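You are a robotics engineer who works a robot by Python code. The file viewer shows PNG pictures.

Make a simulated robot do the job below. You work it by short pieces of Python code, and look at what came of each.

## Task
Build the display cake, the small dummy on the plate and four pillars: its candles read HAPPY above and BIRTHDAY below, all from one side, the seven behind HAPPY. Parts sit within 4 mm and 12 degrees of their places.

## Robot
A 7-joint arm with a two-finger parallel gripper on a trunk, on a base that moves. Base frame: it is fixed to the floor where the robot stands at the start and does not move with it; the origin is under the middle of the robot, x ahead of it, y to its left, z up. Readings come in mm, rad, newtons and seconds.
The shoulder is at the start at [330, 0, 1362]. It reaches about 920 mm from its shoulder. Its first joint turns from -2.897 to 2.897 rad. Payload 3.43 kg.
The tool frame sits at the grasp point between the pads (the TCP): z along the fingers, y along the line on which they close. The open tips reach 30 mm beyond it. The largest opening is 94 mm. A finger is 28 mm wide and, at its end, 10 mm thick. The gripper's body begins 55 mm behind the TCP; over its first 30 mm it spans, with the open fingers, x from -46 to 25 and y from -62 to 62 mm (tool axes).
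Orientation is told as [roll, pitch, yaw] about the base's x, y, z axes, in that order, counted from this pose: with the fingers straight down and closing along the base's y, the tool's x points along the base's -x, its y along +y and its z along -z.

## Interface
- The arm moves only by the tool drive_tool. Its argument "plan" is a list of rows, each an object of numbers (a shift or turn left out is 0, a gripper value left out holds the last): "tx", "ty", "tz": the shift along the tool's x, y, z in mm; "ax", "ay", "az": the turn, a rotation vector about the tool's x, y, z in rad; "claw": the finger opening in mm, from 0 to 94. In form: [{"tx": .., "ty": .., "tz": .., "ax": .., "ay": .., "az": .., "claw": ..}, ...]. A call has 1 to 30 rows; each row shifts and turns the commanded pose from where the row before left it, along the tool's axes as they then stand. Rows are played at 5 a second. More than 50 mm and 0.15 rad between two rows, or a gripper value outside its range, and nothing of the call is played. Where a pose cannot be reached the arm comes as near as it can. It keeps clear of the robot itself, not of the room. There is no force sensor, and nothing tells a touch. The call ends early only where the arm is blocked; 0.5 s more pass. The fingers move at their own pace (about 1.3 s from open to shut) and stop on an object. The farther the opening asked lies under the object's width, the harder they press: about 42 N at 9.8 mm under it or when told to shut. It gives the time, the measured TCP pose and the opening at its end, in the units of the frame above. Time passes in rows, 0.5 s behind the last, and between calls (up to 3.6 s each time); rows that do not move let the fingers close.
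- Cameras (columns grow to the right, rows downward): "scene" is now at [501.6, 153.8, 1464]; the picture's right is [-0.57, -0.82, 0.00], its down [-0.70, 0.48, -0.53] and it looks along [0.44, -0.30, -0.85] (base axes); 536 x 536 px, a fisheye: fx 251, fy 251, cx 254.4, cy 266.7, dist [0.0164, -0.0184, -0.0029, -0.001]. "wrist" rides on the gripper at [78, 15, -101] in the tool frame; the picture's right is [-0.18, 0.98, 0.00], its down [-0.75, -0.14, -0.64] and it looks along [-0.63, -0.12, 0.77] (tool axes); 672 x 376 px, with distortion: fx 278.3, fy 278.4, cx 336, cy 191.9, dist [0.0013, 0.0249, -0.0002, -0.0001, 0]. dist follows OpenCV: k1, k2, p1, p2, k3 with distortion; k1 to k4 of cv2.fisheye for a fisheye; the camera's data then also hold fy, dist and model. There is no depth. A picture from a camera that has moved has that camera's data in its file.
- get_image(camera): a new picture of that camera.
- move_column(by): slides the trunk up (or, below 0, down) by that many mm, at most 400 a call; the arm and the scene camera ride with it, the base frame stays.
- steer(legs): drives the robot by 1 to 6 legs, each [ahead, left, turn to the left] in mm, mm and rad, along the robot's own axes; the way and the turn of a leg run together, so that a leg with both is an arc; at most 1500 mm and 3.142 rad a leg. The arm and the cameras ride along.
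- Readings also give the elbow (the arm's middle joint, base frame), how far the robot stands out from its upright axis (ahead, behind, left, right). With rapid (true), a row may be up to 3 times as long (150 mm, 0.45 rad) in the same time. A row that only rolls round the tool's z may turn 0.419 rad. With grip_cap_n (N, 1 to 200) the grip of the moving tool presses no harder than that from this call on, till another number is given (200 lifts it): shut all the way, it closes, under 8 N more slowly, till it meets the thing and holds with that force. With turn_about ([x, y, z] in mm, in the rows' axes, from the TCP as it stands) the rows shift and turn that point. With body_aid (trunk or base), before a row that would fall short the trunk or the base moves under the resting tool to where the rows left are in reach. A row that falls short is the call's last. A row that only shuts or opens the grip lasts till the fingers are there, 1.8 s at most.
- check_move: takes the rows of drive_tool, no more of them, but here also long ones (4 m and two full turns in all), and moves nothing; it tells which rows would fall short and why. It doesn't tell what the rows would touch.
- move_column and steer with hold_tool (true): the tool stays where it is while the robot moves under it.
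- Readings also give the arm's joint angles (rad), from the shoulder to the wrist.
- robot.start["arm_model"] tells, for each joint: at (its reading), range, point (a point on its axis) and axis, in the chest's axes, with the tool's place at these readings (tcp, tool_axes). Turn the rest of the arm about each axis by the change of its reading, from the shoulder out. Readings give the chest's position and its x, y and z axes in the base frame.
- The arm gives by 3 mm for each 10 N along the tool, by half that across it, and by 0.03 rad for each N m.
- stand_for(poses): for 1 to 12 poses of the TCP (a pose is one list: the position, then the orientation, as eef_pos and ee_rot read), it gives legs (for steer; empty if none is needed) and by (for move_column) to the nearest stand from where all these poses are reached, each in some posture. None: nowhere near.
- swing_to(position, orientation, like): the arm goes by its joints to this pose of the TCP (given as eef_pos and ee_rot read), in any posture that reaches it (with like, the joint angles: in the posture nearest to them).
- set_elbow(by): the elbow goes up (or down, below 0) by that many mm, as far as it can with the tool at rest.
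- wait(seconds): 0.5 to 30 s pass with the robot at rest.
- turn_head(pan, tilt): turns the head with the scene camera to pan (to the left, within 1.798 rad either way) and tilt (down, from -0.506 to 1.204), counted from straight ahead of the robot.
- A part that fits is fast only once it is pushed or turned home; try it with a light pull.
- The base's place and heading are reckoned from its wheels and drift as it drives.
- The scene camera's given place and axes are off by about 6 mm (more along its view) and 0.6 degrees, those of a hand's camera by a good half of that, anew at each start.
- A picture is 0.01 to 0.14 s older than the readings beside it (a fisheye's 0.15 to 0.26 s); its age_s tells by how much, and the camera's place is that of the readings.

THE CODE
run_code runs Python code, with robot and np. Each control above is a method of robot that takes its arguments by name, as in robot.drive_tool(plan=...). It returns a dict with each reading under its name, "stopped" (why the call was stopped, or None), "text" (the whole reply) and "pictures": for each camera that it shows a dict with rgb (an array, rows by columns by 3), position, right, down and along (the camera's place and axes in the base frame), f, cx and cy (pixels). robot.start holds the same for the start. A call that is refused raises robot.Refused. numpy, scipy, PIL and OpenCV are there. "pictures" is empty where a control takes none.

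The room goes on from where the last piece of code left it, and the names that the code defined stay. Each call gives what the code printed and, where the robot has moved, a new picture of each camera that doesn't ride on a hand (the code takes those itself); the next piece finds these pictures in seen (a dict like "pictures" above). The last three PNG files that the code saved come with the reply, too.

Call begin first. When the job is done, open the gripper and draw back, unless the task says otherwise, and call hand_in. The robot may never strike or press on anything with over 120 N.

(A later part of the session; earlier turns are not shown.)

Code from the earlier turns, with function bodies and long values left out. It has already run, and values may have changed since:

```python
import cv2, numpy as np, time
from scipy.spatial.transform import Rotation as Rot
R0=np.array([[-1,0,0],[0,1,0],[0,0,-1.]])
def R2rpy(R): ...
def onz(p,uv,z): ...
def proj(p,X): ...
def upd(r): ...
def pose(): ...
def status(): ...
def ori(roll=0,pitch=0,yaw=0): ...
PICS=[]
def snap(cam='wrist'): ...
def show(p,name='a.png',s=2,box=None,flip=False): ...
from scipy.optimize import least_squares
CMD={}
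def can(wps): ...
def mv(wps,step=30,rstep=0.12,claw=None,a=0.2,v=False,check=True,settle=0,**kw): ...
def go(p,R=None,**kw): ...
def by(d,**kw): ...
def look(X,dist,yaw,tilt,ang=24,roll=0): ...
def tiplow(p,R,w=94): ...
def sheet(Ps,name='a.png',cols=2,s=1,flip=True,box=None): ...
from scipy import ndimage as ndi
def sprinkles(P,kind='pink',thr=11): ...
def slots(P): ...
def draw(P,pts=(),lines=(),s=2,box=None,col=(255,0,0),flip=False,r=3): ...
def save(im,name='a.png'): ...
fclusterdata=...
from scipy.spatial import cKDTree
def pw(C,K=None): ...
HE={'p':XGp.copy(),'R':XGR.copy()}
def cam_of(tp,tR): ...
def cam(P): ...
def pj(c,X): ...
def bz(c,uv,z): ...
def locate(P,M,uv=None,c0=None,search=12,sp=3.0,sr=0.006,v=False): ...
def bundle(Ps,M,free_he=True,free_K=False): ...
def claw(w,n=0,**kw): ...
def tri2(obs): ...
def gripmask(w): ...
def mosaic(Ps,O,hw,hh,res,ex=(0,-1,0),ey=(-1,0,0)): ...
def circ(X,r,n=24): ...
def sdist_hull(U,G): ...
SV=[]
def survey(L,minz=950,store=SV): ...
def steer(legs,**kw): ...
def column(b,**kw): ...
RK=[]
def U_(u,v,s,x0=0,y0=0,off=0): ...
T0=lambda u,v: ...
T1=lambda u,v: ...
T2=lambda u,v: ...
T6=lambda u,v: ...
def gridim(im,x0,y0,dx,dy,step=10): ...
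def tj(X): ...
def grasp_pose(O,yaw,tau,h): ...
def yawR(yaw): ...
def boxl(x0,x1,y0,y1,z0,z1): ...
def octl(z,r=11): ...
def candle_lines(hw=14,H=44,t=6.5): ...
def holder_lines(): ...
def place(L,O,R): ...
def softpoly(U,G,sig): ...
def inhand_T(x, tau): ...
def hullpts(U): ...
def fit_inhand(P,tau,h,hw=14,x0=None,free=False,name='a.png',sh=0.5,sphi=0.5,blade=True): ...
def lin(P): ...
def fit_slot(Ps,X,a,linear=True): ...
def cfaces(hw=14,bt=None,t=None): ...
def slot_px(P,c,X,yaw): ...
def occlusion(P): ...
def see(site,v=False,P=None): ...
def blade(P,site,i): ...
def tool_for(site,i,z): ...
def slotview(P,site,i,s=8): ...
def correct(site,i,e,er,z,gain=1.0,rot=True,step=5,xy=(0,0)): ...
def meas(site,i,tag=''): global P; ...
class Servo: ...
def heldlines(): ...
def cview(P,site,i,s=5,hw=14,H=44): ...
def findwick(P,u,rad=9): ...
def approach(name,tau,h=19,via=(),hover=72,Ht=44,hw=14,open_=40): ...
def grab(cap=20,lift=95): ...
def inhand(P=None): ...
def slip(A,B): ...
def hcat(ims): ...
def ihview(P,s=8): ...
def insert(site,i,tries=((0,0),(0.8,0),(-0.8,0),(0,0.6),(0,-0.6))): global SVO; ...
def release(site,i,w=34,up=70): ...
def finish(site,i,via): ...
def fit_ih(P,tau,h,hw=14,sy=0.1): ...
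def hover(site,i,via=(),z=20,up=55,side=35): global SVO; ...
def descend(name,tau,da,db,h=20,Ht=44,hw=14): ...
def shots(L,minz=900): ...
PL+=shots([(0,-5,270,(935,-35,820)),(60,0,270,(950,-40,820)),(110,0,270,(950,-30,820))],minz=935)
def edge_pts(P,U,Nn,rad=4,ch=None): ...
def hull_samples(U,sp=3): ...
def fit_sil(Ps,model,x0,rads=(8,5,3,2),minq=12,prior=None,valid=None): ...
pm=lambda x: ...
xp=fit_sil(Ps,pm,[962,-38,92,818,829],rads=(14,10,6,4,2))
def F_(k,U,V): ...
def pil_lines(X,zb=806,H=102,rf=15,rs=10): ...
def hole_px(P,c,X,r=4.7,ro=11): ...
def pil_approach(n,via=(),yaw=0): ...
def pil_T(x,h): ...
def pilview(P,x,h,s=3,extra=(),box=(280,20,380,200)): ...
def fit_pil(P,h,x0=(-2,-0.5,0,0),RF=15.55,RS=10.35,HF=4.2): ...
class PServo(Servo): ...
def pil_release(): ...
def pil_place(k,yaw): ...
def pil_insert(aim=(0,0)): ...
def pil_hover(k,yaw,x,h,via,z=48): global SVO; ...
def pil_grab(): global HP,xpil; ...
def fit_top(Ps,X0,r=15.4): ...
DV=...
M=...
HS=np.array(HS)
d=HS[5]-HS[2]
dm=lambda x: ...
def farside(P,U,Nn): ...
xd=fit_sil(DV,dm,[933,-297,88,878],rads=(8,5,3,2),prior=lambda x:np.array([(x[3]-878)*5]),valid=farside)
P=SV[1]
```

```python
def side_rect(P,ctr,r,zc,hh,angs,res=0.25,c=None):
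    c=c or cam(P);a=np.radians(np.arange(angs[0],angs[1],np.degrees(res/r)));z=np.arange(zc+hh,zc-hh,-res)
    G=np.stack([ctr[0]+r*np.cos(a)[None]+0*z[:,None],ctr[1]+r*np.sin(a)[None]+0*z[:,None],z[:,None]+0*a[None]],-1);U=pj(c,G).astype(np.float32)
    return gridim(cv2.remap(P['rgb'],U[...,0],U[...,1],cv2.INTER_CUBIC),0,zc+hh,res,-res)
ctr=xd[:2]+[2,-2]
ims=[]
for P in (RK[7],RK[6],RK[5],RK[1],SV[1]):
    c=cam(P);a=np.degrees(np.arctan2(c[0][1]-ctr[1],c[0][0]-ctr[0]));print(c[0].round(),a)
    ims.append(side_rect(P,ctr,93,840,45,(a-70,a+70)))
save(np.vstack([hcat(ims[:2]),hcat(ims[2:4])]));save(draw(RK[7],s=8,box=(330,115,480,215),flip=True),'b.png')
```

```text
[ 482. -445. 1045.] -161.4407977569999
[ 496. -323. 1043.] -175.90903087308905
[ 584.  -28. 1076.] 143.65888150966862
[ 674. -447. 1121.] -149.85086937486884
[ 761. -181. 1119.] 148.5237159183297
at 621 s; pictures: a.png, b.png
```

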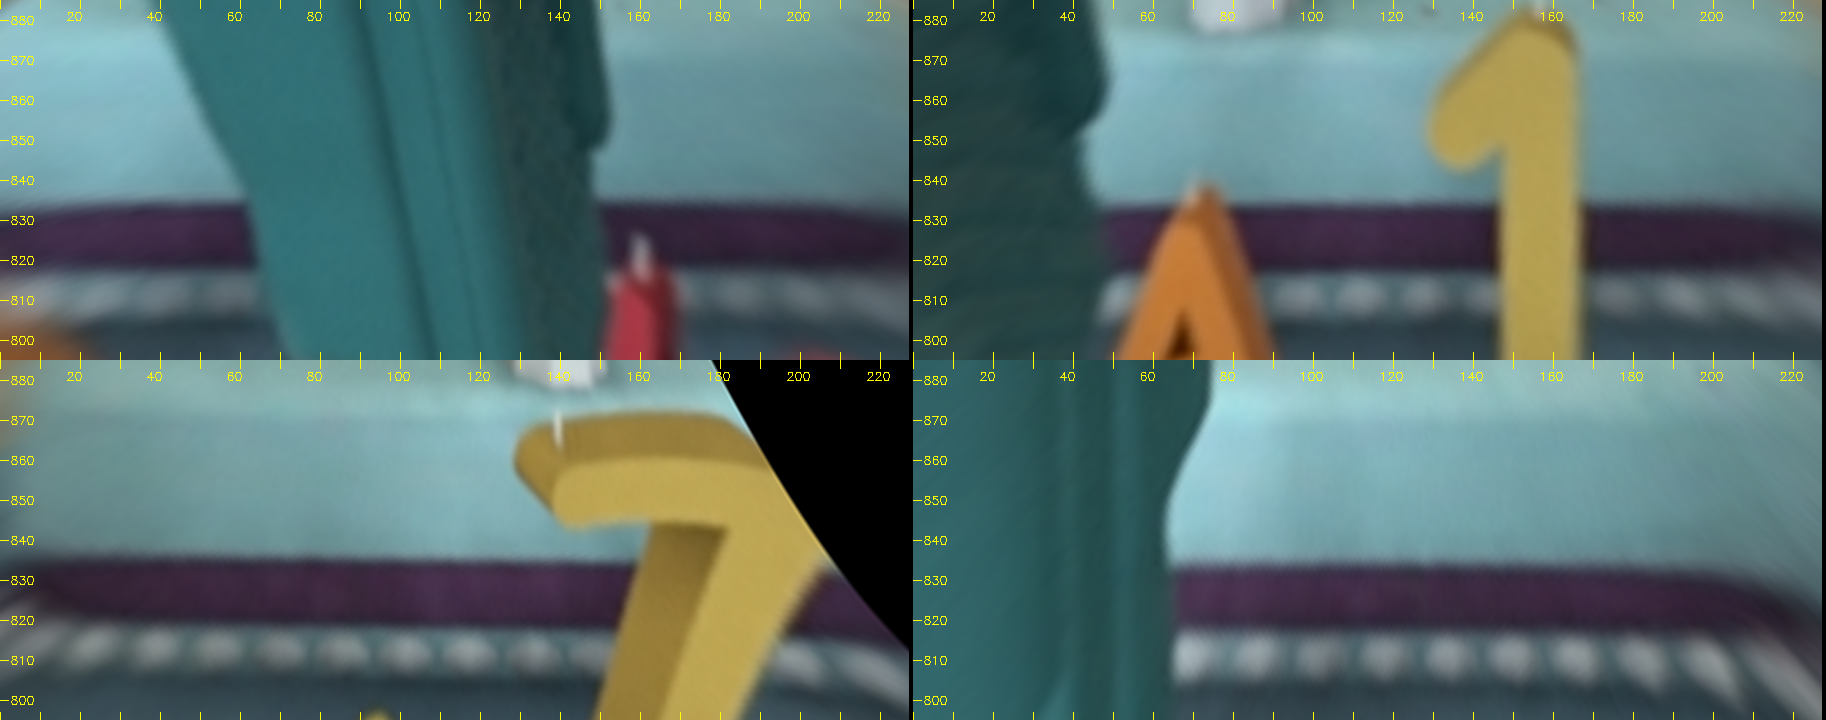

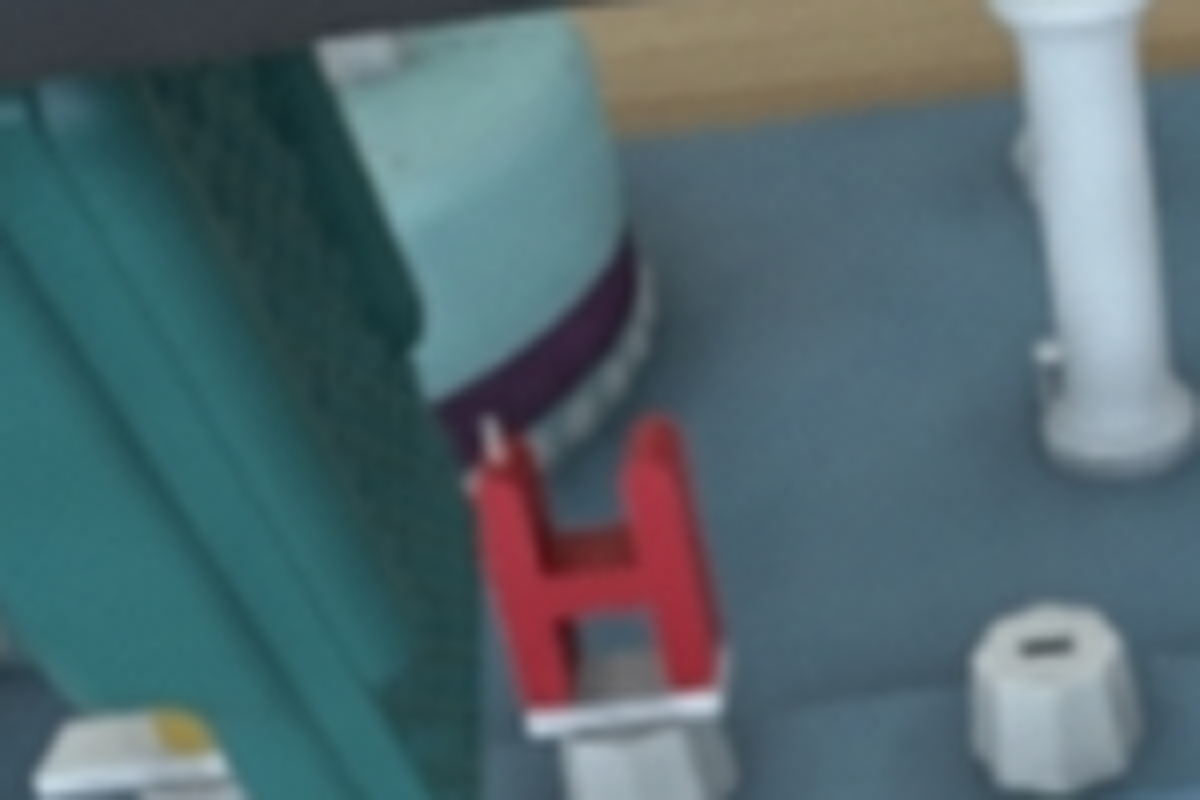

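```python
mv([([980,-250,1020],ori(0,-10,80)),([1000,-80,1000],ori(0,-10,85))])
PL2=shots([(85,0,265,(962,-28,822)),(120,10,260,(962,-28,822))],minz=925)
xp2=fit_sil(PL2,pm,xp,rads=(8,5,3,2),prior=lambda x:(x[2:]-xp[2:])/0.1)
# near views of the far rim (tips stay 25 mm over the plate)
X=np.array([xp2[0],xp2[1]+97,825]);o=[]
for tilt in (5,22):
    p,R=look(X,205,90,tilt,ang=27);print(p.round(),tiplow(p,R),cam_of(p,R)[0].round());
    if tiplow(p,R)>850: go(p+[0,0,30],R,claw=60);go(p,R,step=15,settle=2);o.append(snap())
by([0,0,70])
RIM=o
ims=[]
for P in RIM:
    c=cam(P);ims.append(draw(P,s=7,box=(265,70,395,160),flip=True))
save(hcat(ims))
```

```text
85 0 [952. -56. 964.] 934 elbow [861.9, -337.3, 1345.6]
skip 120 10 [981. -75. 952.] 920 every row is in reach
fit [962.11 -24.61 101.8  817.39 826.85] med 0.16 n 106
[960.  51. 906.] 874.7817796225927 [ 943.  -36. 1006.]
[960.  29. 896.] 863.1174321932156 [943. -84. 967.]
at 632 s; pictures: scene, a.png
```

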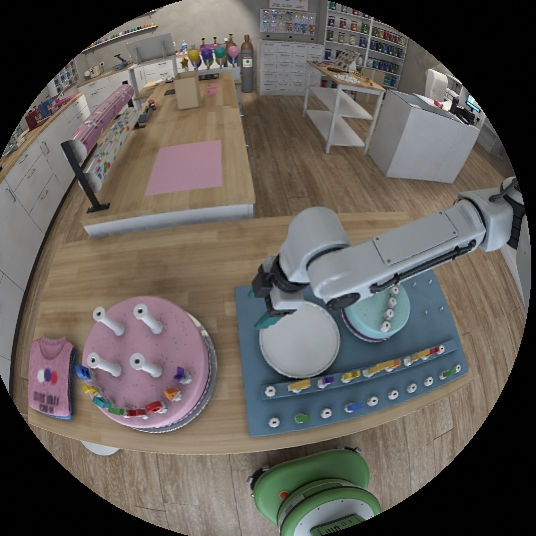

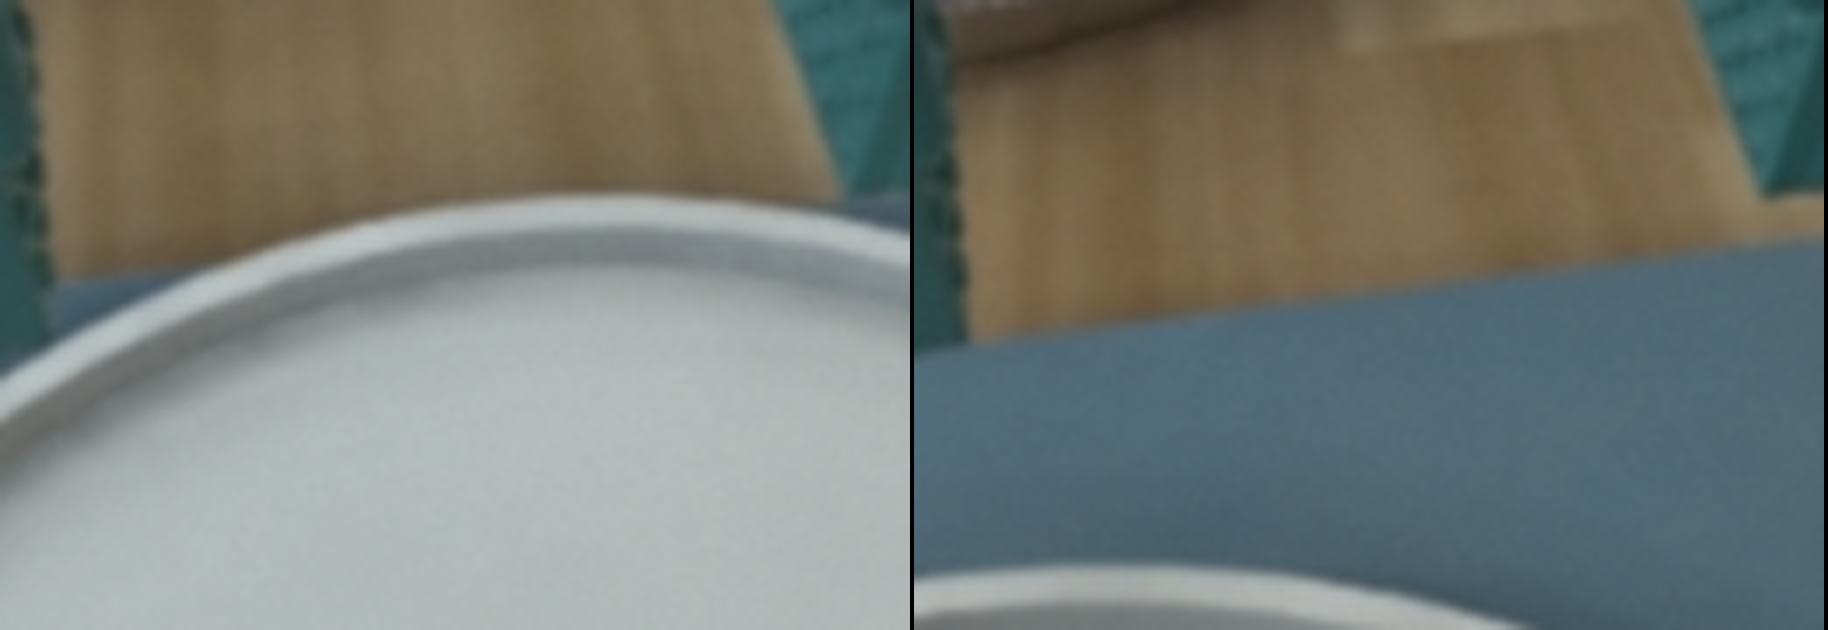

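```python
status()
for P in PL2+RIM: print(P['tp'],R2rpy(P['tR']).round(3),P['q'],P['position'],P['w'])
now=snap()
ims=[draw(P,lines=[pj(cam(P),circ([xp2[0],xp2[1],827],101.8,90))],s=1.4,box=(0,0,672,240),flip=True) for P in (PL2[0],RIM[0],RIM[1],now)]
save(np.vstack([hcat(ims[:2]),hcat(ims[2:])]))
show(seen['scene'],'b.png',s=5,box=(210,240,480,440))
```

```text
t 631.7 pos [957.7, 28.8, 965.3] rot [0.001, -0.384, 1.571] w 60.1 q [0.817, 1.559, -2.128, 2.288, 1.18, -0.785, -0.012] elbow [855.6, -347.3, 1298.8] chest [577.6, -96.8, 1322.4] base [243.3, -94.7, 0.003]
[951.4 -56.4 962.2] [-0.004  0.003  1.481] [0.785, 1.7, -2.194, 2.335, 1.199, -1.044, 0.134] [ 928.  -132.1 1063. ] 93.8
[959.4  52.  907.9] [-0.002 -0.086  1.571] [0.552, 1.51, -2.204, 2.155, 1.114, -1.009, 0.175] [944.  -32.9 998.3] 60.1
[958.4  28.2 896.3] [ 0.004 -0.386  1.568] [0.791, 1.431, -2.241, 2.161, 1.054, -0.737, -0.033] [942.9 -81.1 959.1] 60.1
at 632 s; pictures: a.png, b.png
```

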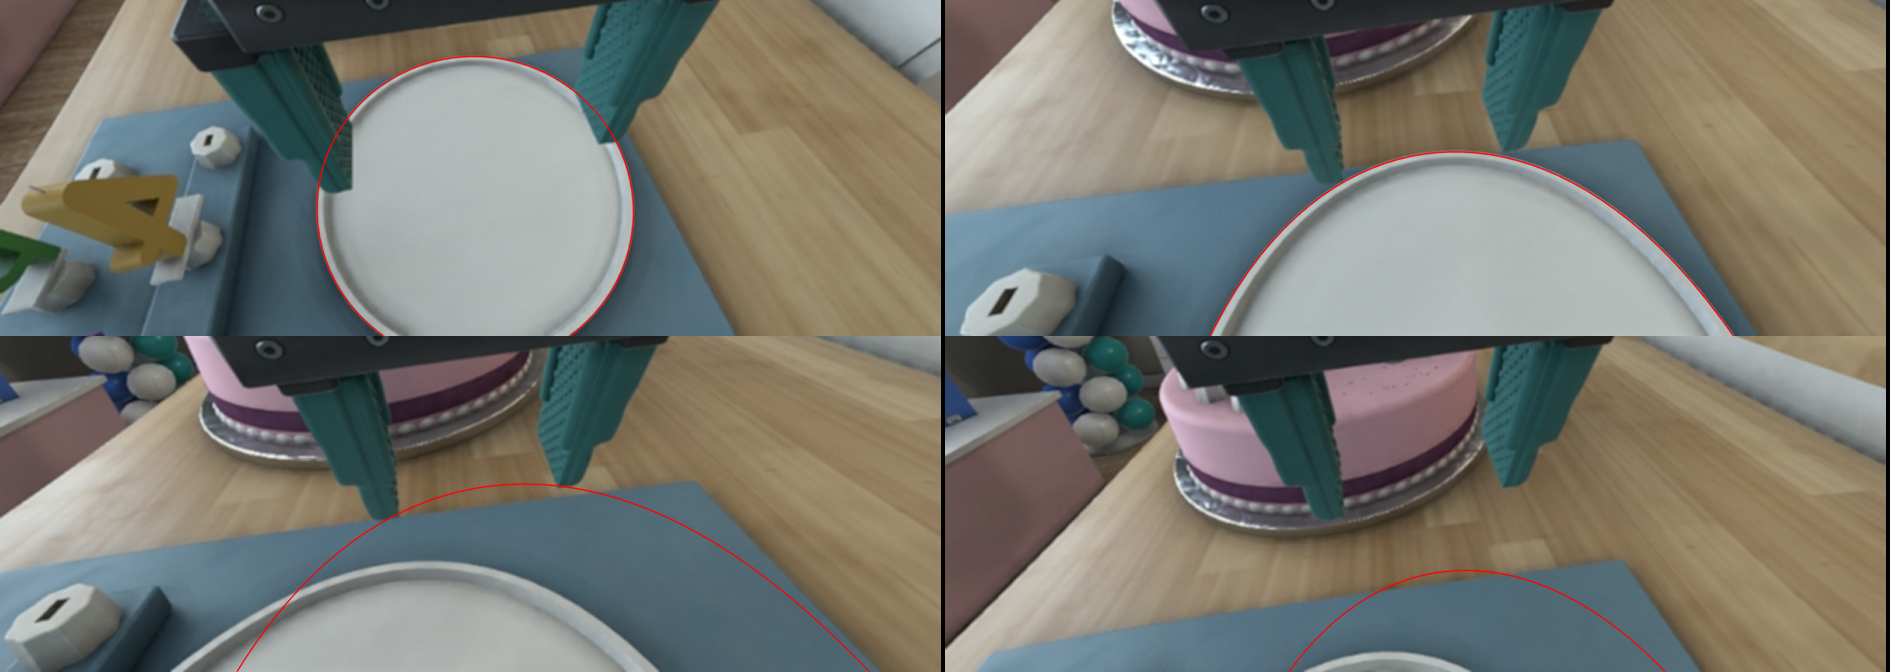

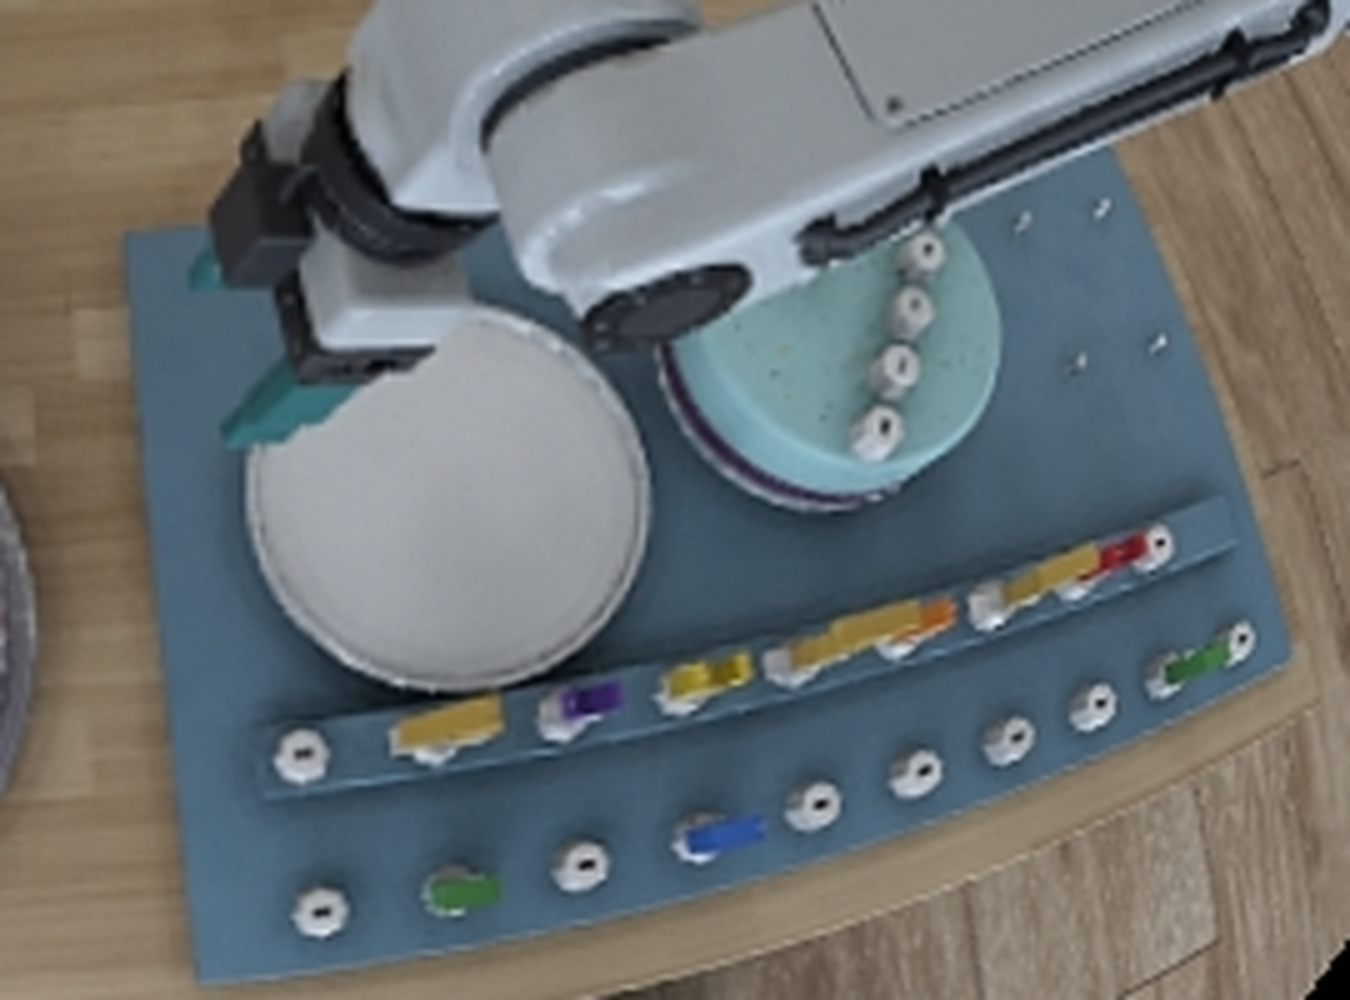

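```python
sc=seen['scene'];X=onz(sc,[[210+450/5,240+495/5]],822)[0];print(X)
go([960,0,1000],ori(0,0,70),claw=94)
PL3=shots([(60,0,280,(912,-70,822)),(0,-5,285,(912,-70,822))],minz=945)
xp3=fit_sil(PL3,pm,[912,-70,*xp[2:]],rads=(16,10,6,3,2),prior=lambda x:(x[2:]-xp[2:])/0.1)
save(hcat([draw(P,lines=[pj(cam(P),circ([xp3[0],xp3[1],z],r,90)) for z,r in ((827,101.8),(827,98),(821,96.5))],s=2.6,box=(180,0,520,230)) for P in PL3]));status()
```

```text
[908.50941343 -61.78202052 822.        ]
60 0 [887. -95. 977.] 947 elbow [808.9, -389.8, 1339.3]
0 -5 [889. -60. 984.] 953 elbow [820.0, -377.5, 1287.2]
fit [911.43 -62.31 102.8  817.39 824.66] med 0.22 n 212
t 636.9 pos [888.8, -60.6, 983.1] rot [-0.004, 0.09, -0.001] w 94.0 q [0.946, 1.527, -2.056, 2.489, 1.241, -1.321, 1.587] elbow [820.0, -377.5, 1287.2] chest [577.0, -98.8, 1322.7] base [243.3, -94.7, 0.003]
at 637 s; pictures: scene, a.png
```

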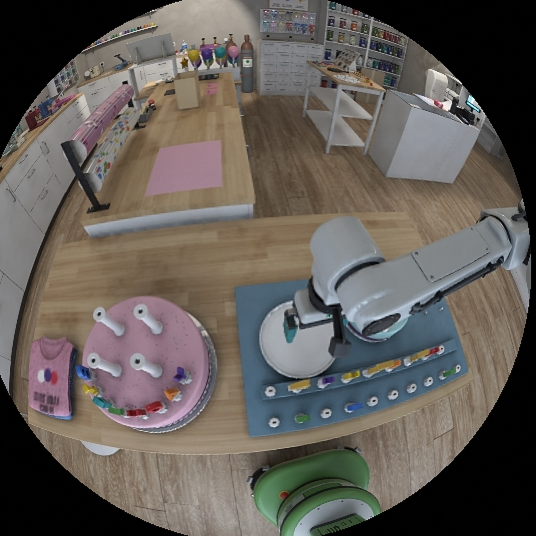

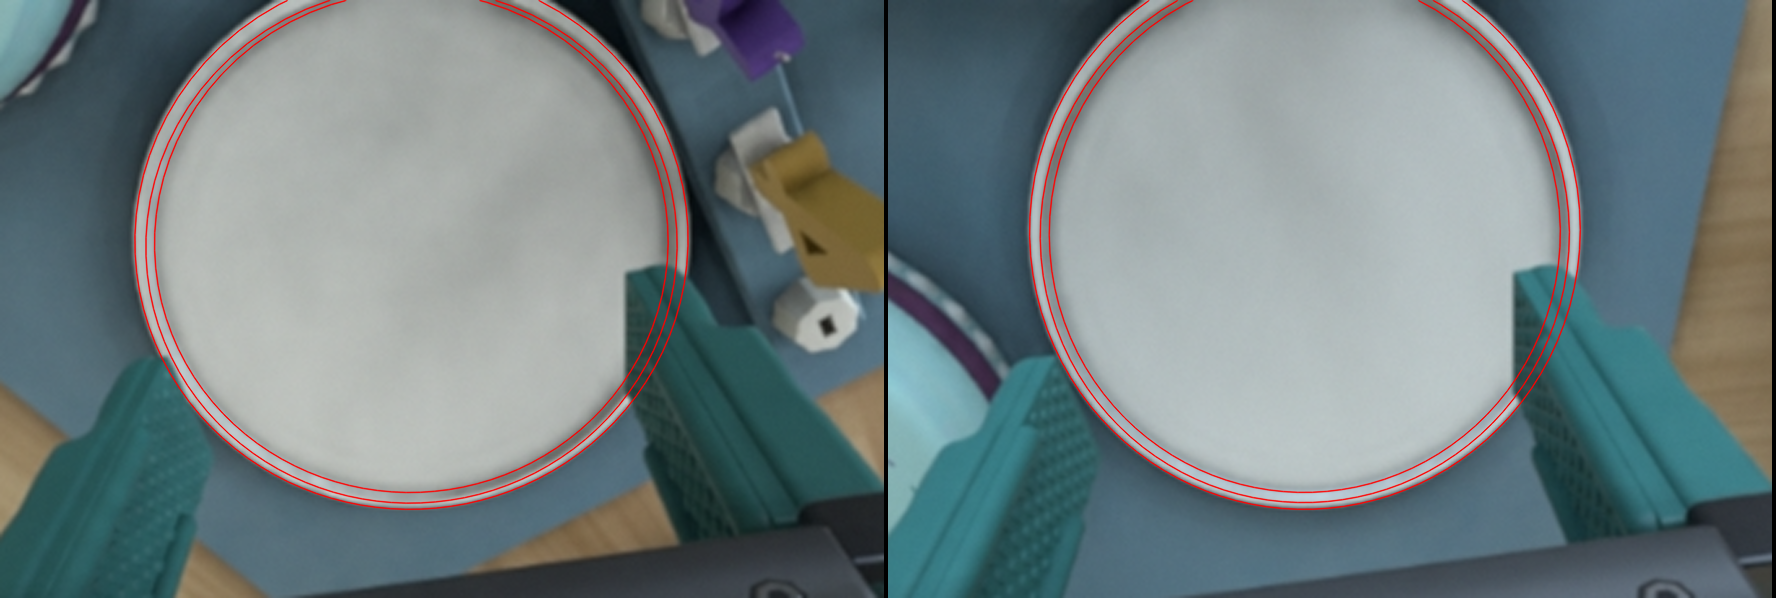

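```python
RP,HPL=101.8,9.5
def plate_pts(C,Rp): return np.vstack([circ([0,0,0],RP,180),circ([0,0,-HPL],RP,180)])@Rp.T+C   # C: centre at the rim's top
def fit_plate(P,C0,R0p=np.eye(3),c=None,rads=(10,6,3,2),stilt=None,v=True):
    c=c or cam(P);x=np.zeros(5);gm=ndi.binary_dilation(gripmask(P['w']),iterations=4);Q=lin(P)
    T=lambda x:(C0+x[:3],Rot.from_rotvec(np.radians([x[3],x[4],0])).as_matrix()@R0p)
    def pr(x):
        X=plate_pts(*T(x));Cc=(X-c[0])@c[1];Cc=Cc[(Cc[:,2]>30)&(np.hypot(Cc[:,0],Cc[:,1])<1.6*Cc[:,2])];return pw(Cc)
    for rad in rads:
        U,Nn=hull_samples(pr(x),4);ok=(U[:,0]>rad+1)&(U[:,0]<670-rad)&(U[:,1]>rad+1)&(U[:,1]<374-rad);U,Nn=U[ok],Nn[ok]
        ok=~gm[U[:,1].astype(int),U[:,0].astype(int)];U,Nn=U[ok],Nn[ok]
        E,q=edge_pts(Q,U,Nn,rad);E=E[q>8]
        def f(x):
            e=sdist_hull(pr(x),E);e=e/np.sqrt(np.sqrt(1+(e/0.5)**2))
            return np.r_[e,x[3:]/stilt] if stilt else e
        s=least_squares(f,x);x=s.x
    C,Rp=T(x)
    if v: print('plate',C.round(2),'tilt',np.degrees(Rp[:2,2]).round(2),'med',np.median(np.abs(s.fun)).round(2),len(E))
    return C,Rp
def plateview(P,C,Rp,c=None,s=1.5,extra=()):
    c=c or cam(P);L=[]
    for z in (0,-HPL):
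        Cc=(circ([0,0,z],RP,120)@Rp.T+C-c[0])@c[1];U=pw(Cc);U[(Cc[:,2]<30)|(np.hypot(Cc[:,0],Cc[:,1])>1.6*Cc[:,2])]=1e4;L.append(U)
    return draw(P,lines=L+list(extra),s=s,box=(0,0,672,260))
PC=np.array([xp3[0],xp3[1],826.9]);Rg=ori(0,0,0)
gp=lambda C,z:np.array([C[0],C[1]+99.3-0.4,z+30])
go(gp(PC,900),Rg,claw=24,a=0.3);go(gp(PC,850),Rg,step=12,settle=2,a=0.3);P=snap()
fit_plate(P,PC);c=cam_of(CMD['p'],CMD['R']);PC2,Rp=fit_plate(P,PC,c=c);save(plateview(P,PC2,Rp,c,2));status()
```

```text
plate [910.68 -62.7  826.95] tilt [-0.11 -0.16] med 0.17 75
plate [911.02 -62.78 826.38] tilt [0.08 0.01] med 0.2 75
t 640.6 pos [912.0, 35.8, 880.2] rot [-0.001, 0.001, 0.001] w 24.2 q [0.66, 1.285, -2.182, 2.231, 0.951, -1.306, 1.747] elbow [872.8, -286.2, 1193.5] chest [578.5, -97.1, 1316.6] base [243.3, -94.7, 0.003]
at 641 s; pictures: scene, a.png
```

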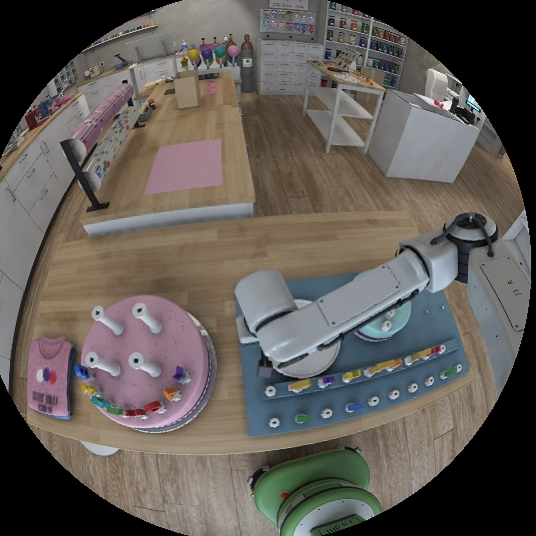

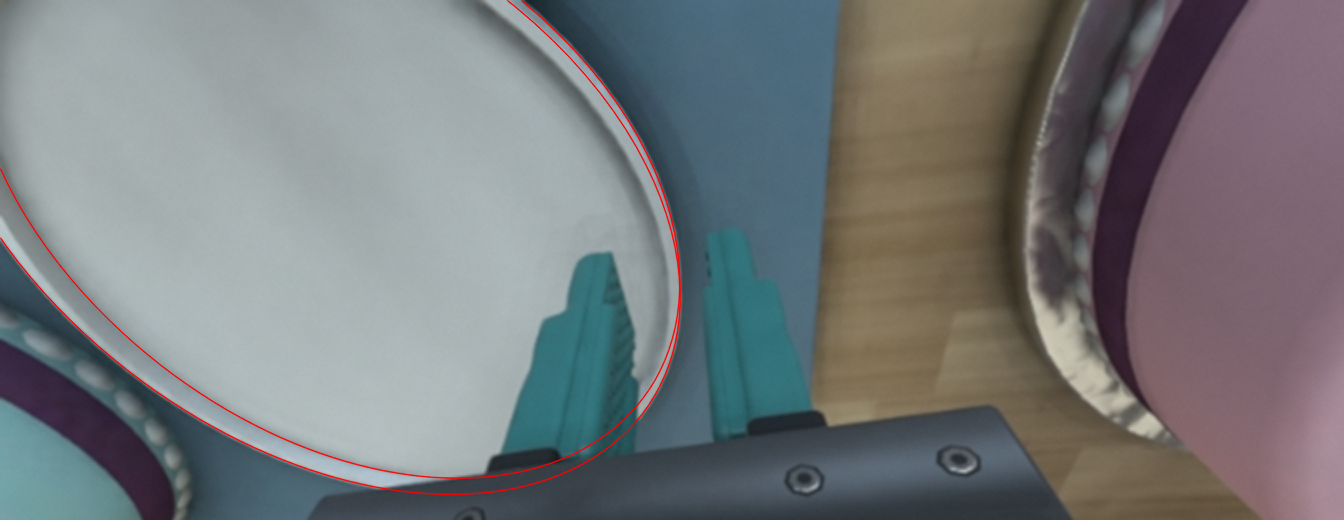

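```python
def pmeas(tag='',rads=(6,3,2)):
    global P,PCt,Rpt
    P=snap();c=cam_of(CMD['p'],CMD['R']);C,Rp=fit_plate(P,PC2,c=c,rads=rads,v=False);P['pl']=(C,Rp,c)
    tip=CMD['p']+CMD['R']@[0,0.4,30];d=Rp.T@(tip-C);print(tag,'tip in plate',d.round(2),'r',np.hypot(*d[:2]).round(2),'tilt',np.degrees(Rp[:2,2]).round(2),'w',P['w']);return d
for z in (830,824,822):
    go(gp(PC2,z),Rg,step=5,a=0,settle=1,check=False);d=pmeas(z)
save(hcat([plateview(P,*P['pl'],1.5),draw(P,s=5,box=(280,90,400,168))]))
```

```text
830 tip in plate [ 0.28 99.96  3.35] r 99.96 tilt [-0.03 -0.09] w 24.2
824 tip in plate [ 1.02 99.88 -4.17] r 99.88 tilt [-0.05 -0.3 ] w 24.2
822 tip in plate [ 1.02 99.88 -4.33] r 99.89 tilt [ 0.07 -0.1 ] w 24.2
at 643 s; pictures: scene, a.png
```

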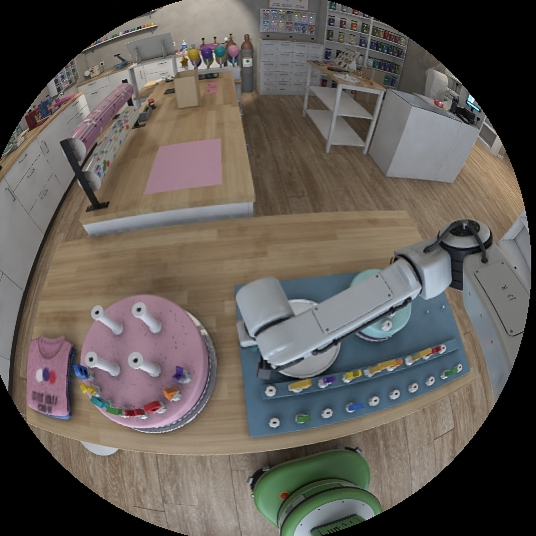

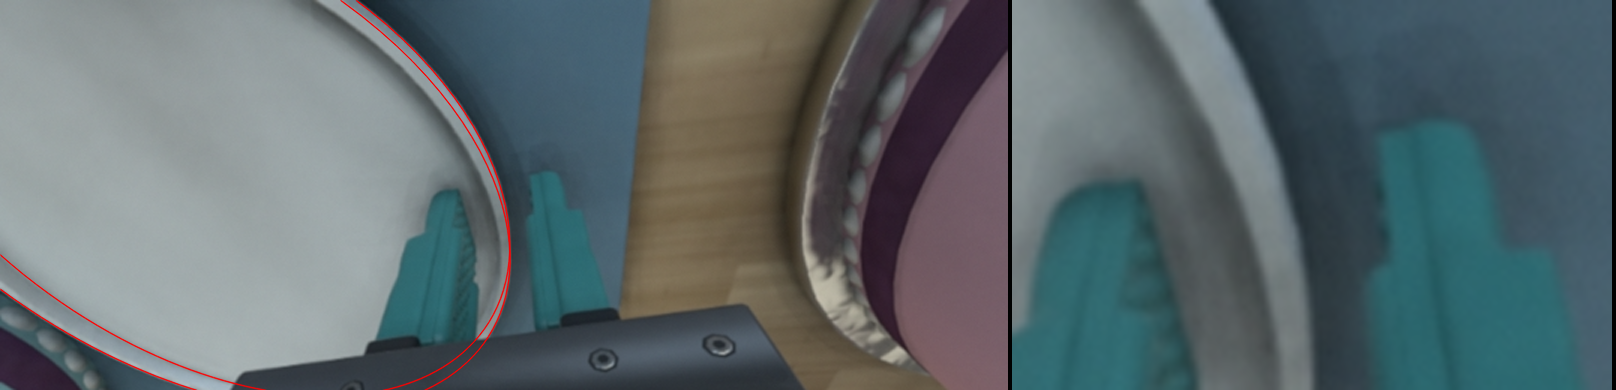

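```python
for z in (820.6,819.6,818.6):
    go(gp(PC2,z),Rg,step=5,a=0,settle=1,check=False);d=pmeas(z)
    if np.degrees(P['pl'][1][1,2])>0.4: break
save(hcat([plateview(P,*P['pl'],1.5),draw(P,s=5,box=(280,90,400,168))]))
```

```text
820.6 tip in plate [ 0.97 99.81 -4.35] r 99.81 tilt [-0.15  0.02] w 24.1
819.6 tip in plate [ 1.08 99.79 -3.49] r 99.79 tilt [-0.56  2.15] w 24.1
at 644 s; pictures: scene, a.png
```

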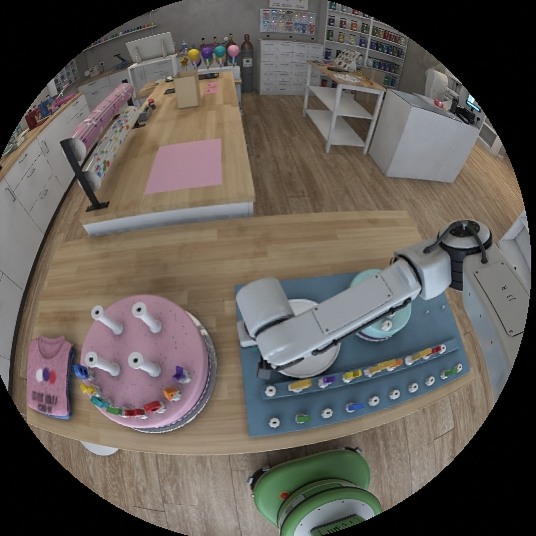

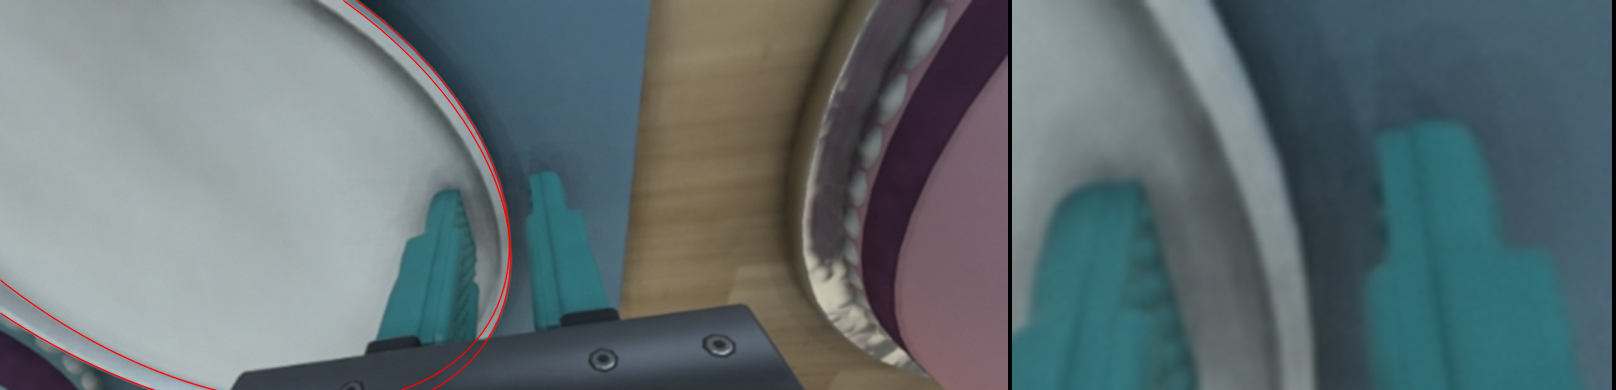

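```python
go(gp(PC2,824),Rg,step=5,a=0,settle=1,check=False);d=pmeas('up')
go(gp(PC2,821.8),Rg,step=5,a=0,settle=1,check=False);d=pmeas('touch')
print(claw(8,1,grip_cap_n=200));d=pmeas('8');print(claw(0,3));d=pmeas('shut')
A_=P
for dz in (3,4):
    by([0,0,dz],step=1.5,a=0,check=False,settle=2);PC2=PC2+[0,0,dz];d=pmeas('lift',rads=(14,8,4,2))
save(hcat([plateview(P,*P['pl'],1.5),draw(A_,s=5,box=(290,90,370,168)),draw(P,s=5,box=(290,90,370,168))]))
```

```text
up tip in plate [ 0.14 99.45 -3.88] r 99.45 tilt [-0.1  -0.32] w 24.1
touch tip in plate [  0.83 100.33  -5.84] r 100.34 tilt [-0.13 -0.3 ] w 24.2
8.5
8 tip in plate [-1.45 98.12 -3.62] r 98.13 tilt [-0.14  0.67] w 8.5
6.0
shut tip in plate [-0.58 98.73 -4.72] r 98.73 tilt [ 0.04 -0.09] w 6.0
lift tip in plate [-0.88 99.22 -2.14] r 99.22 tilt [-0.05 -0.01] w 6.0
lift tip in plate [ 0.09 98.31 -7.19] r 98.31 tilt [ 0.25 -2.78] w 6.0
at 650 s; pictures: scene, a.png
```

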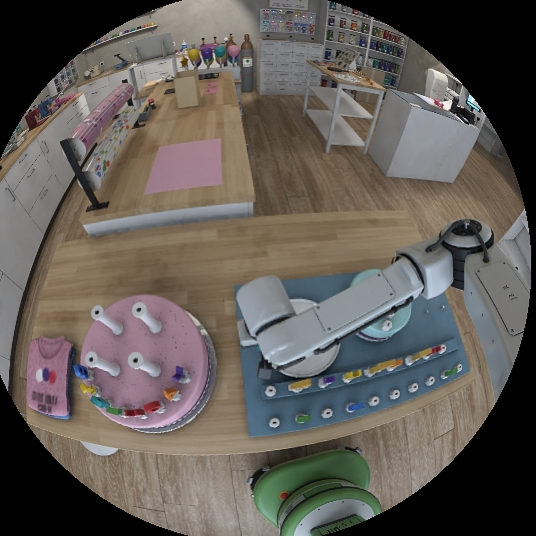

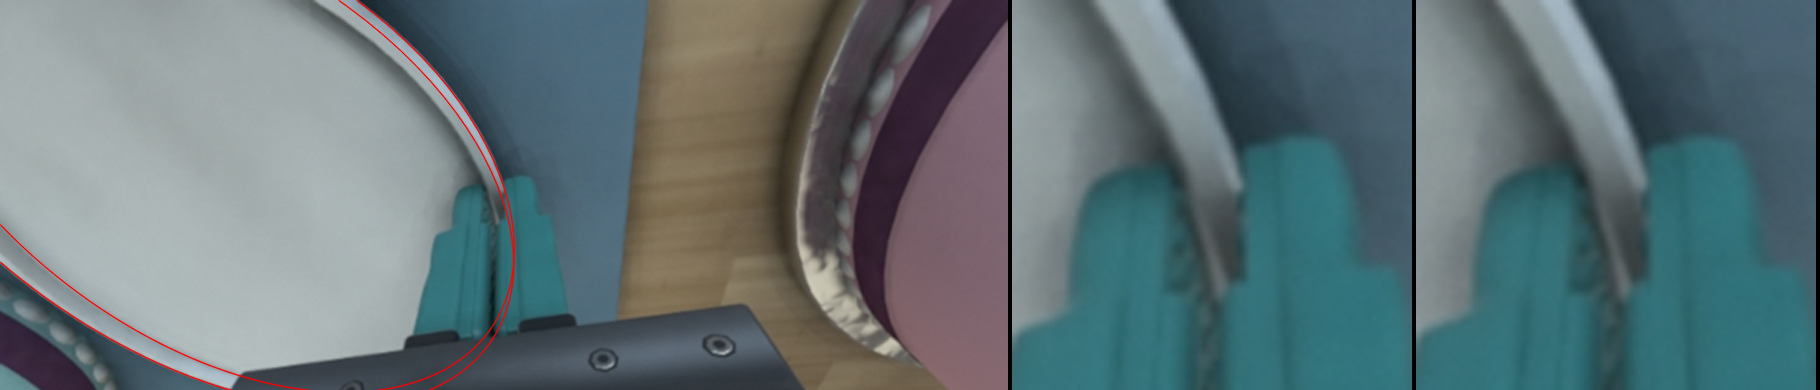

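```python
Qs=[A_,PICS[-2],PICS[-1]]
for dz in (6,7):
    by([0,0,dz],step=2,a=0,check=False,settle=2);Qs.append(snap())
upd(robot.wait(seconds=3));Qs.append(snap());print([q['w'] for q in Qs])
L=[]
C,Rp,c=A_['pl']
for z in (0,-HPL):
    Cc=(circ([0,0,z],RP,120)@Rp.T+C-c[0])@c[1];U=pw(Cc);U[(Cc[:,2]<30)|(np.hypot(Cc[:,0],Cc[:,1])>1.6*Cc[:,2])]=1e4;L.append(U)
ims=[draw(q,lines=L,s=1.7,box=(0,0,370,260)) for q in Qs];save(np.vstack([hcat(ims[:3]),hcat(ims[3:])]))
```

```text
[6.0, 6.0, 6.0, 6.0, 6.0, 6.0]
at 655 s; pictures: scene, a.png
```

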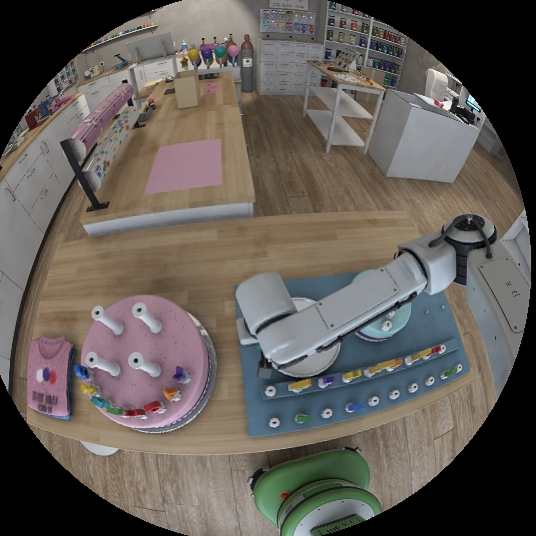

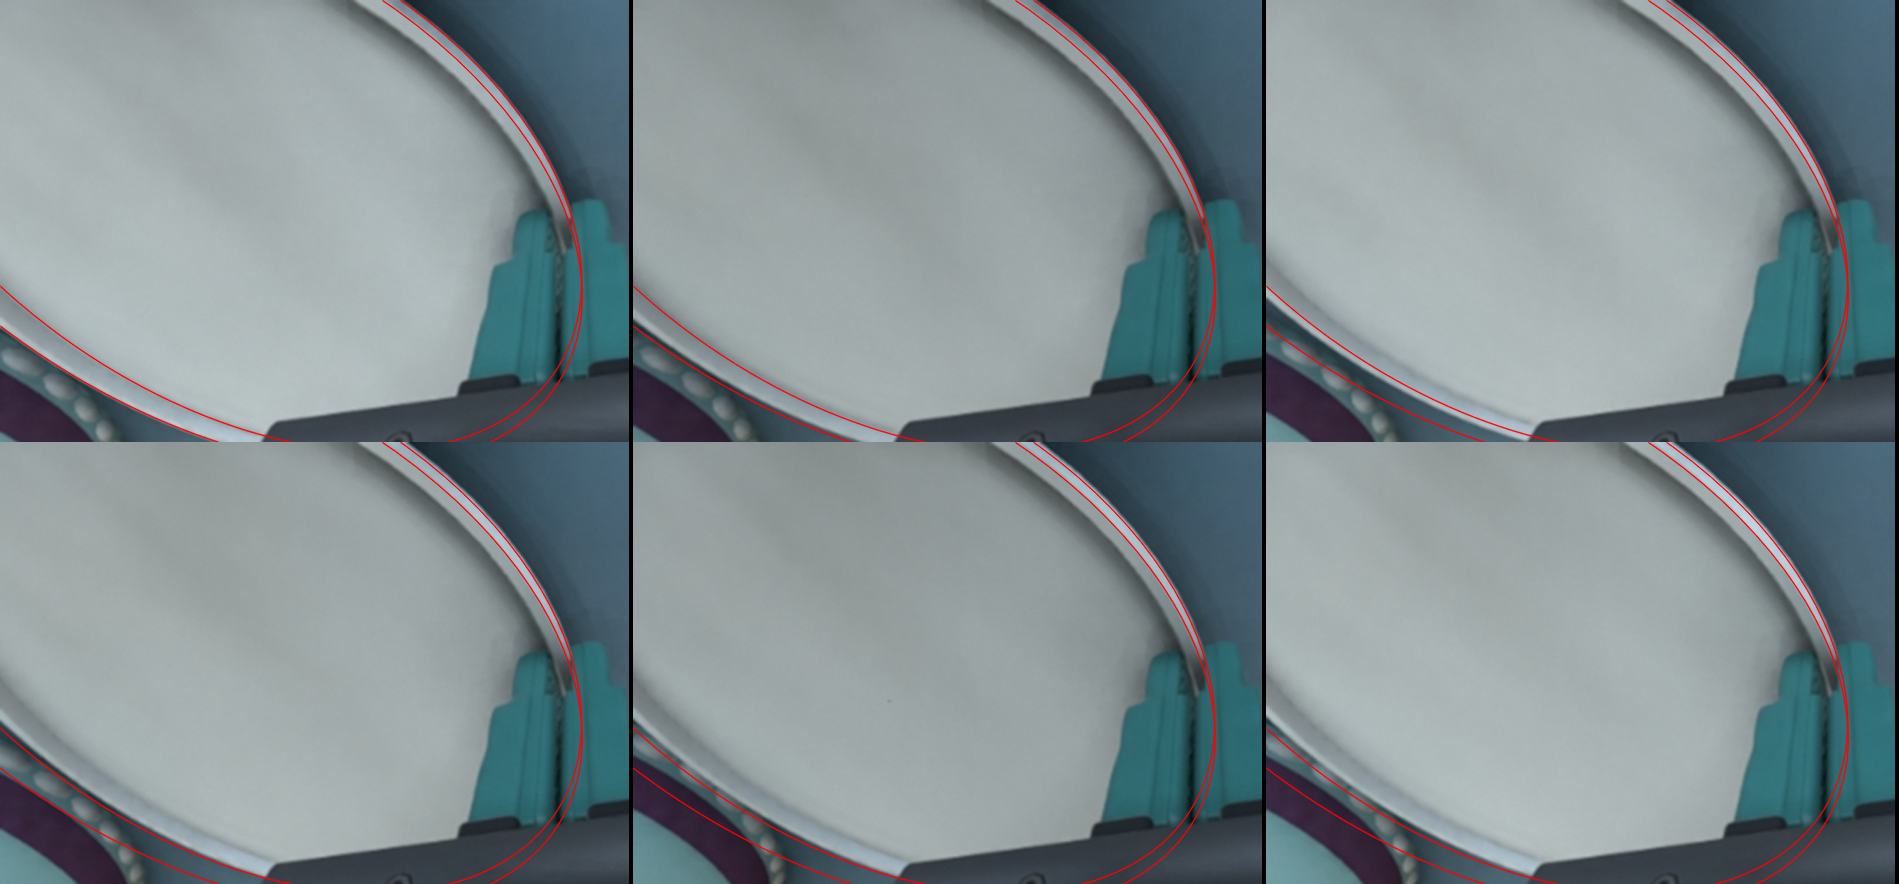

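```python
CT=(HE['p'],HE['R'])   # camera in the tool frame
def fit_held_plate(P,x0,rads=(12,6,3,2),sp=0.5,v=True):
    # x: rotation about the pinch (deg, tool axes) and shift of the pinch point
    gm=ndi.binary_dilation(gripmask(P['w']),iterations=4);Q=lin(P);x=np.array(x0,float)
    def pr(x):
        Cc=(plate_pts(*plate_T(x))-CT[0])@CT[1];Cc=Cc[(Cc[:,2]>30)&(np.hypot(Cc[:,0],Cc[:,1])<1.6*Cc[:,2])];return pw(Cc)
    for rad in rads:
        U,Nn=hull_samples(pr(x),3);ok=(U[:,0]>rad+1)&(U[:,0]<670-rad)&(U[:,1]>rad+1)&(U[:,1]<374-rad);U,Nn=U[ok],Nn[ok]
        ok=~gm[U[:,1].astype(int),U[:,0].astype(int)];U,Nn=U[ok],Nn[ok];E,q=edge_pts(Q,U,Nn,rad);E=E[q>8]
        def f(x):
            e=sdist_hull(pr(x),E);e=e/np.sqrt(np.sqrt(1+(e/0.5)**2));return np.r_[e,x[3]/0.01,x[4:]/sp]
        s=least_squares(f,x);x=s.x
    if v: print('held plate',x.round(2),'centre',plate_T(x)[0].round(2),'med',np.median(np.abs(s.fun)).round(2),len(E))
    return x
def plate_T(x):
    Rr=Rot.from_rotvec(np.radians(x[:3])).as_matrix();pin=np.array([0,0.4,25.5])+x[3:6]
    return pin+Rr@np.array([0,-99.0,0]),Rr@R0
x=np.zeros(6);XS=[]
for q in Qs:
    best=None
    x=fit_held_plate(q,x,rads=(22,12,6,3,2));XS.append(x)
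save(hcat([plateview(q,*plate_T(x),c=CT,s=1.4)[:,:560] for q,x in list(zip(Qs,XS))[::5]]))
```

```text
held plate [-0.06 -0.04 -0.24 -0.    0.1   0.02] centre [ -0.42 -98.5   25.63] med 0.18 77
held plate [-0.62  0.01 -0.25  0.    0.09  0.02] centre [ -0.44 -98.5   26.59] med 0.18 77
held plate [-2.09  0.2  -0.24  0.    0.01 -0.01] centre [ -0.41 -98.53  29.1 ] med 0.22 76
held plate [-3.37  0.44 -0.18  0.   -0.06 -0.  ] centre [ -0.29 -98.49  31.31] med 0.16 78
held plate [-3.47  0.31 -0.24 -0.   -0.02 -0.  ] centre [ -0.4  -98.44  31.49] med 0.15 78
held plate [-3.62  0.33 -0.24 -0.   -0.03 -0.  ] centre [ -0.4  -98.44  31.74] med 0.16 78
at 655 s; pictures: a.png
```

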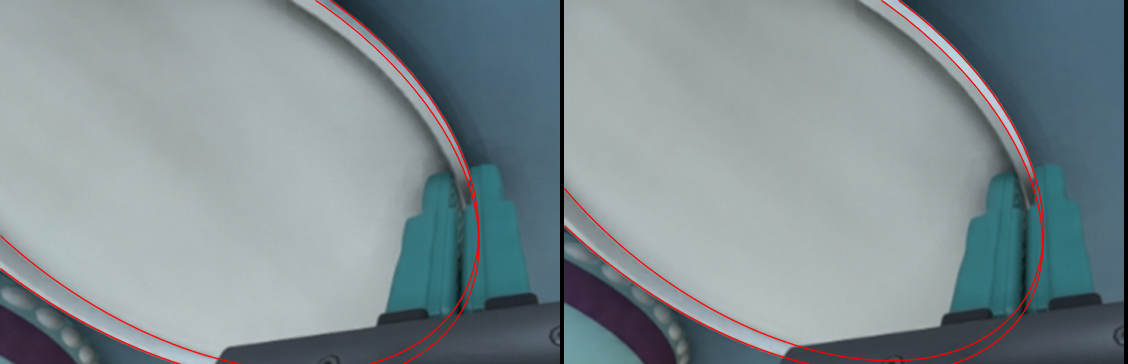

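```python
xpl=XS[-1]
for k in range(2):
    r=upd(robot.wait(seconds=4));xpl=fit_held_plate(snap(),xpl,rads=(5,3,2));print(r['time_s'],r['width'])
for pos,roll,yaw in (([880,-150,1330],70,20),([900,-120,1330],70,35),([900,-150,1300],75,30),([930,-100,1330],70,45)):
    R=ori(roll,0,yaw);wp=[(CMD['p']+[0,0,160],None),([990,-20,1150],ori(10,0,yaw/2)),(pos,R)]
    print(pos,roll,yaw,R[:,2].round(2),(pos-205*R[:,2]).round(),can(wp)[1][:160])
```

```text
held plate [-3.8   0.4  -0.23 -0.   -0.04  0.  ] centre [ -0.37 -98.43  32.06] med 0.15 78
659.3 6.0
held plate [-3.99  0.39 -0.26  0.   -0.05 -0.01] centre [ -0.43 -98.41  32.38] med 0.14 79
663.3 6.0
[880, -150, 1330] 70 20 [-0.32  0.88 -0.34] [ 946. -331. 1400.] every row is in reach
[900, -120, 1330] 70 35 [-0.54  0.77 -0.34] [1010. -278. 1400.] every row is in reach
[900, -150, 1300] 75 30 [-0.48  0.84 -0.26] [ 999. -321. 1353.] every row is in reach
[930, -100, 1330] 70 45 [-0.66  0.66 -0.34] [1066. -236. 1400.] every row is in reach
at 663 s; pictures: scene
```

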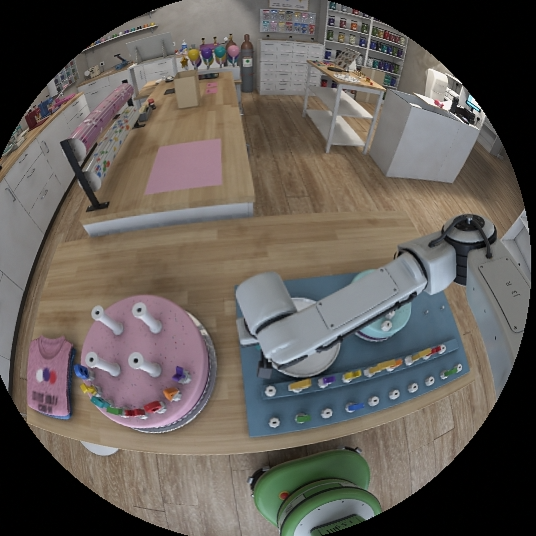

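```python
upd(robot.turn_head(pan=-0.9,tilt=0.65))
Rv=ori(70,0,35)
wp=[(CMD['p']+[8,0,25],None),(CMD['p']+[30,0,170],None),([990,-20,1150],ori(10,0,17)),([905,-120,1325],Rv)]
r=mv(wp,step=22,rstep=0.09,v=True,settle=2,a=0.3);SC1=snap('scene');WV=snap();xv=fit_held_plate(WV,xpl);print(r['time_s'],SC1['position'])
C,Rp=plate_T(xv);tp,tR=pose();u=proj(SC1,tp+tR@C)[0].astype(int);print(u)
show(SC1,'a.png',s=4,box=(max(0,u[0]-140),max(0,u[1]-150),u[0]+140,u[1]+130))
```

```text
mv [ 905. -120. 1325.] err [-0.3  1.8 -2.2] [-0.0048  0.0003  0.0011] w 6.0 elbow [740.3, -425.6, 1256.8]
held plate [-4.45  0.31 -0.3  -0.   -0.05 -0.01] centre [ -0.49 -98.35  33.17] med 0.16 79
670.9 [ 746.4   26.6 1450.3]
[227 309]
at 671 s; pictures: scene, a.png
```

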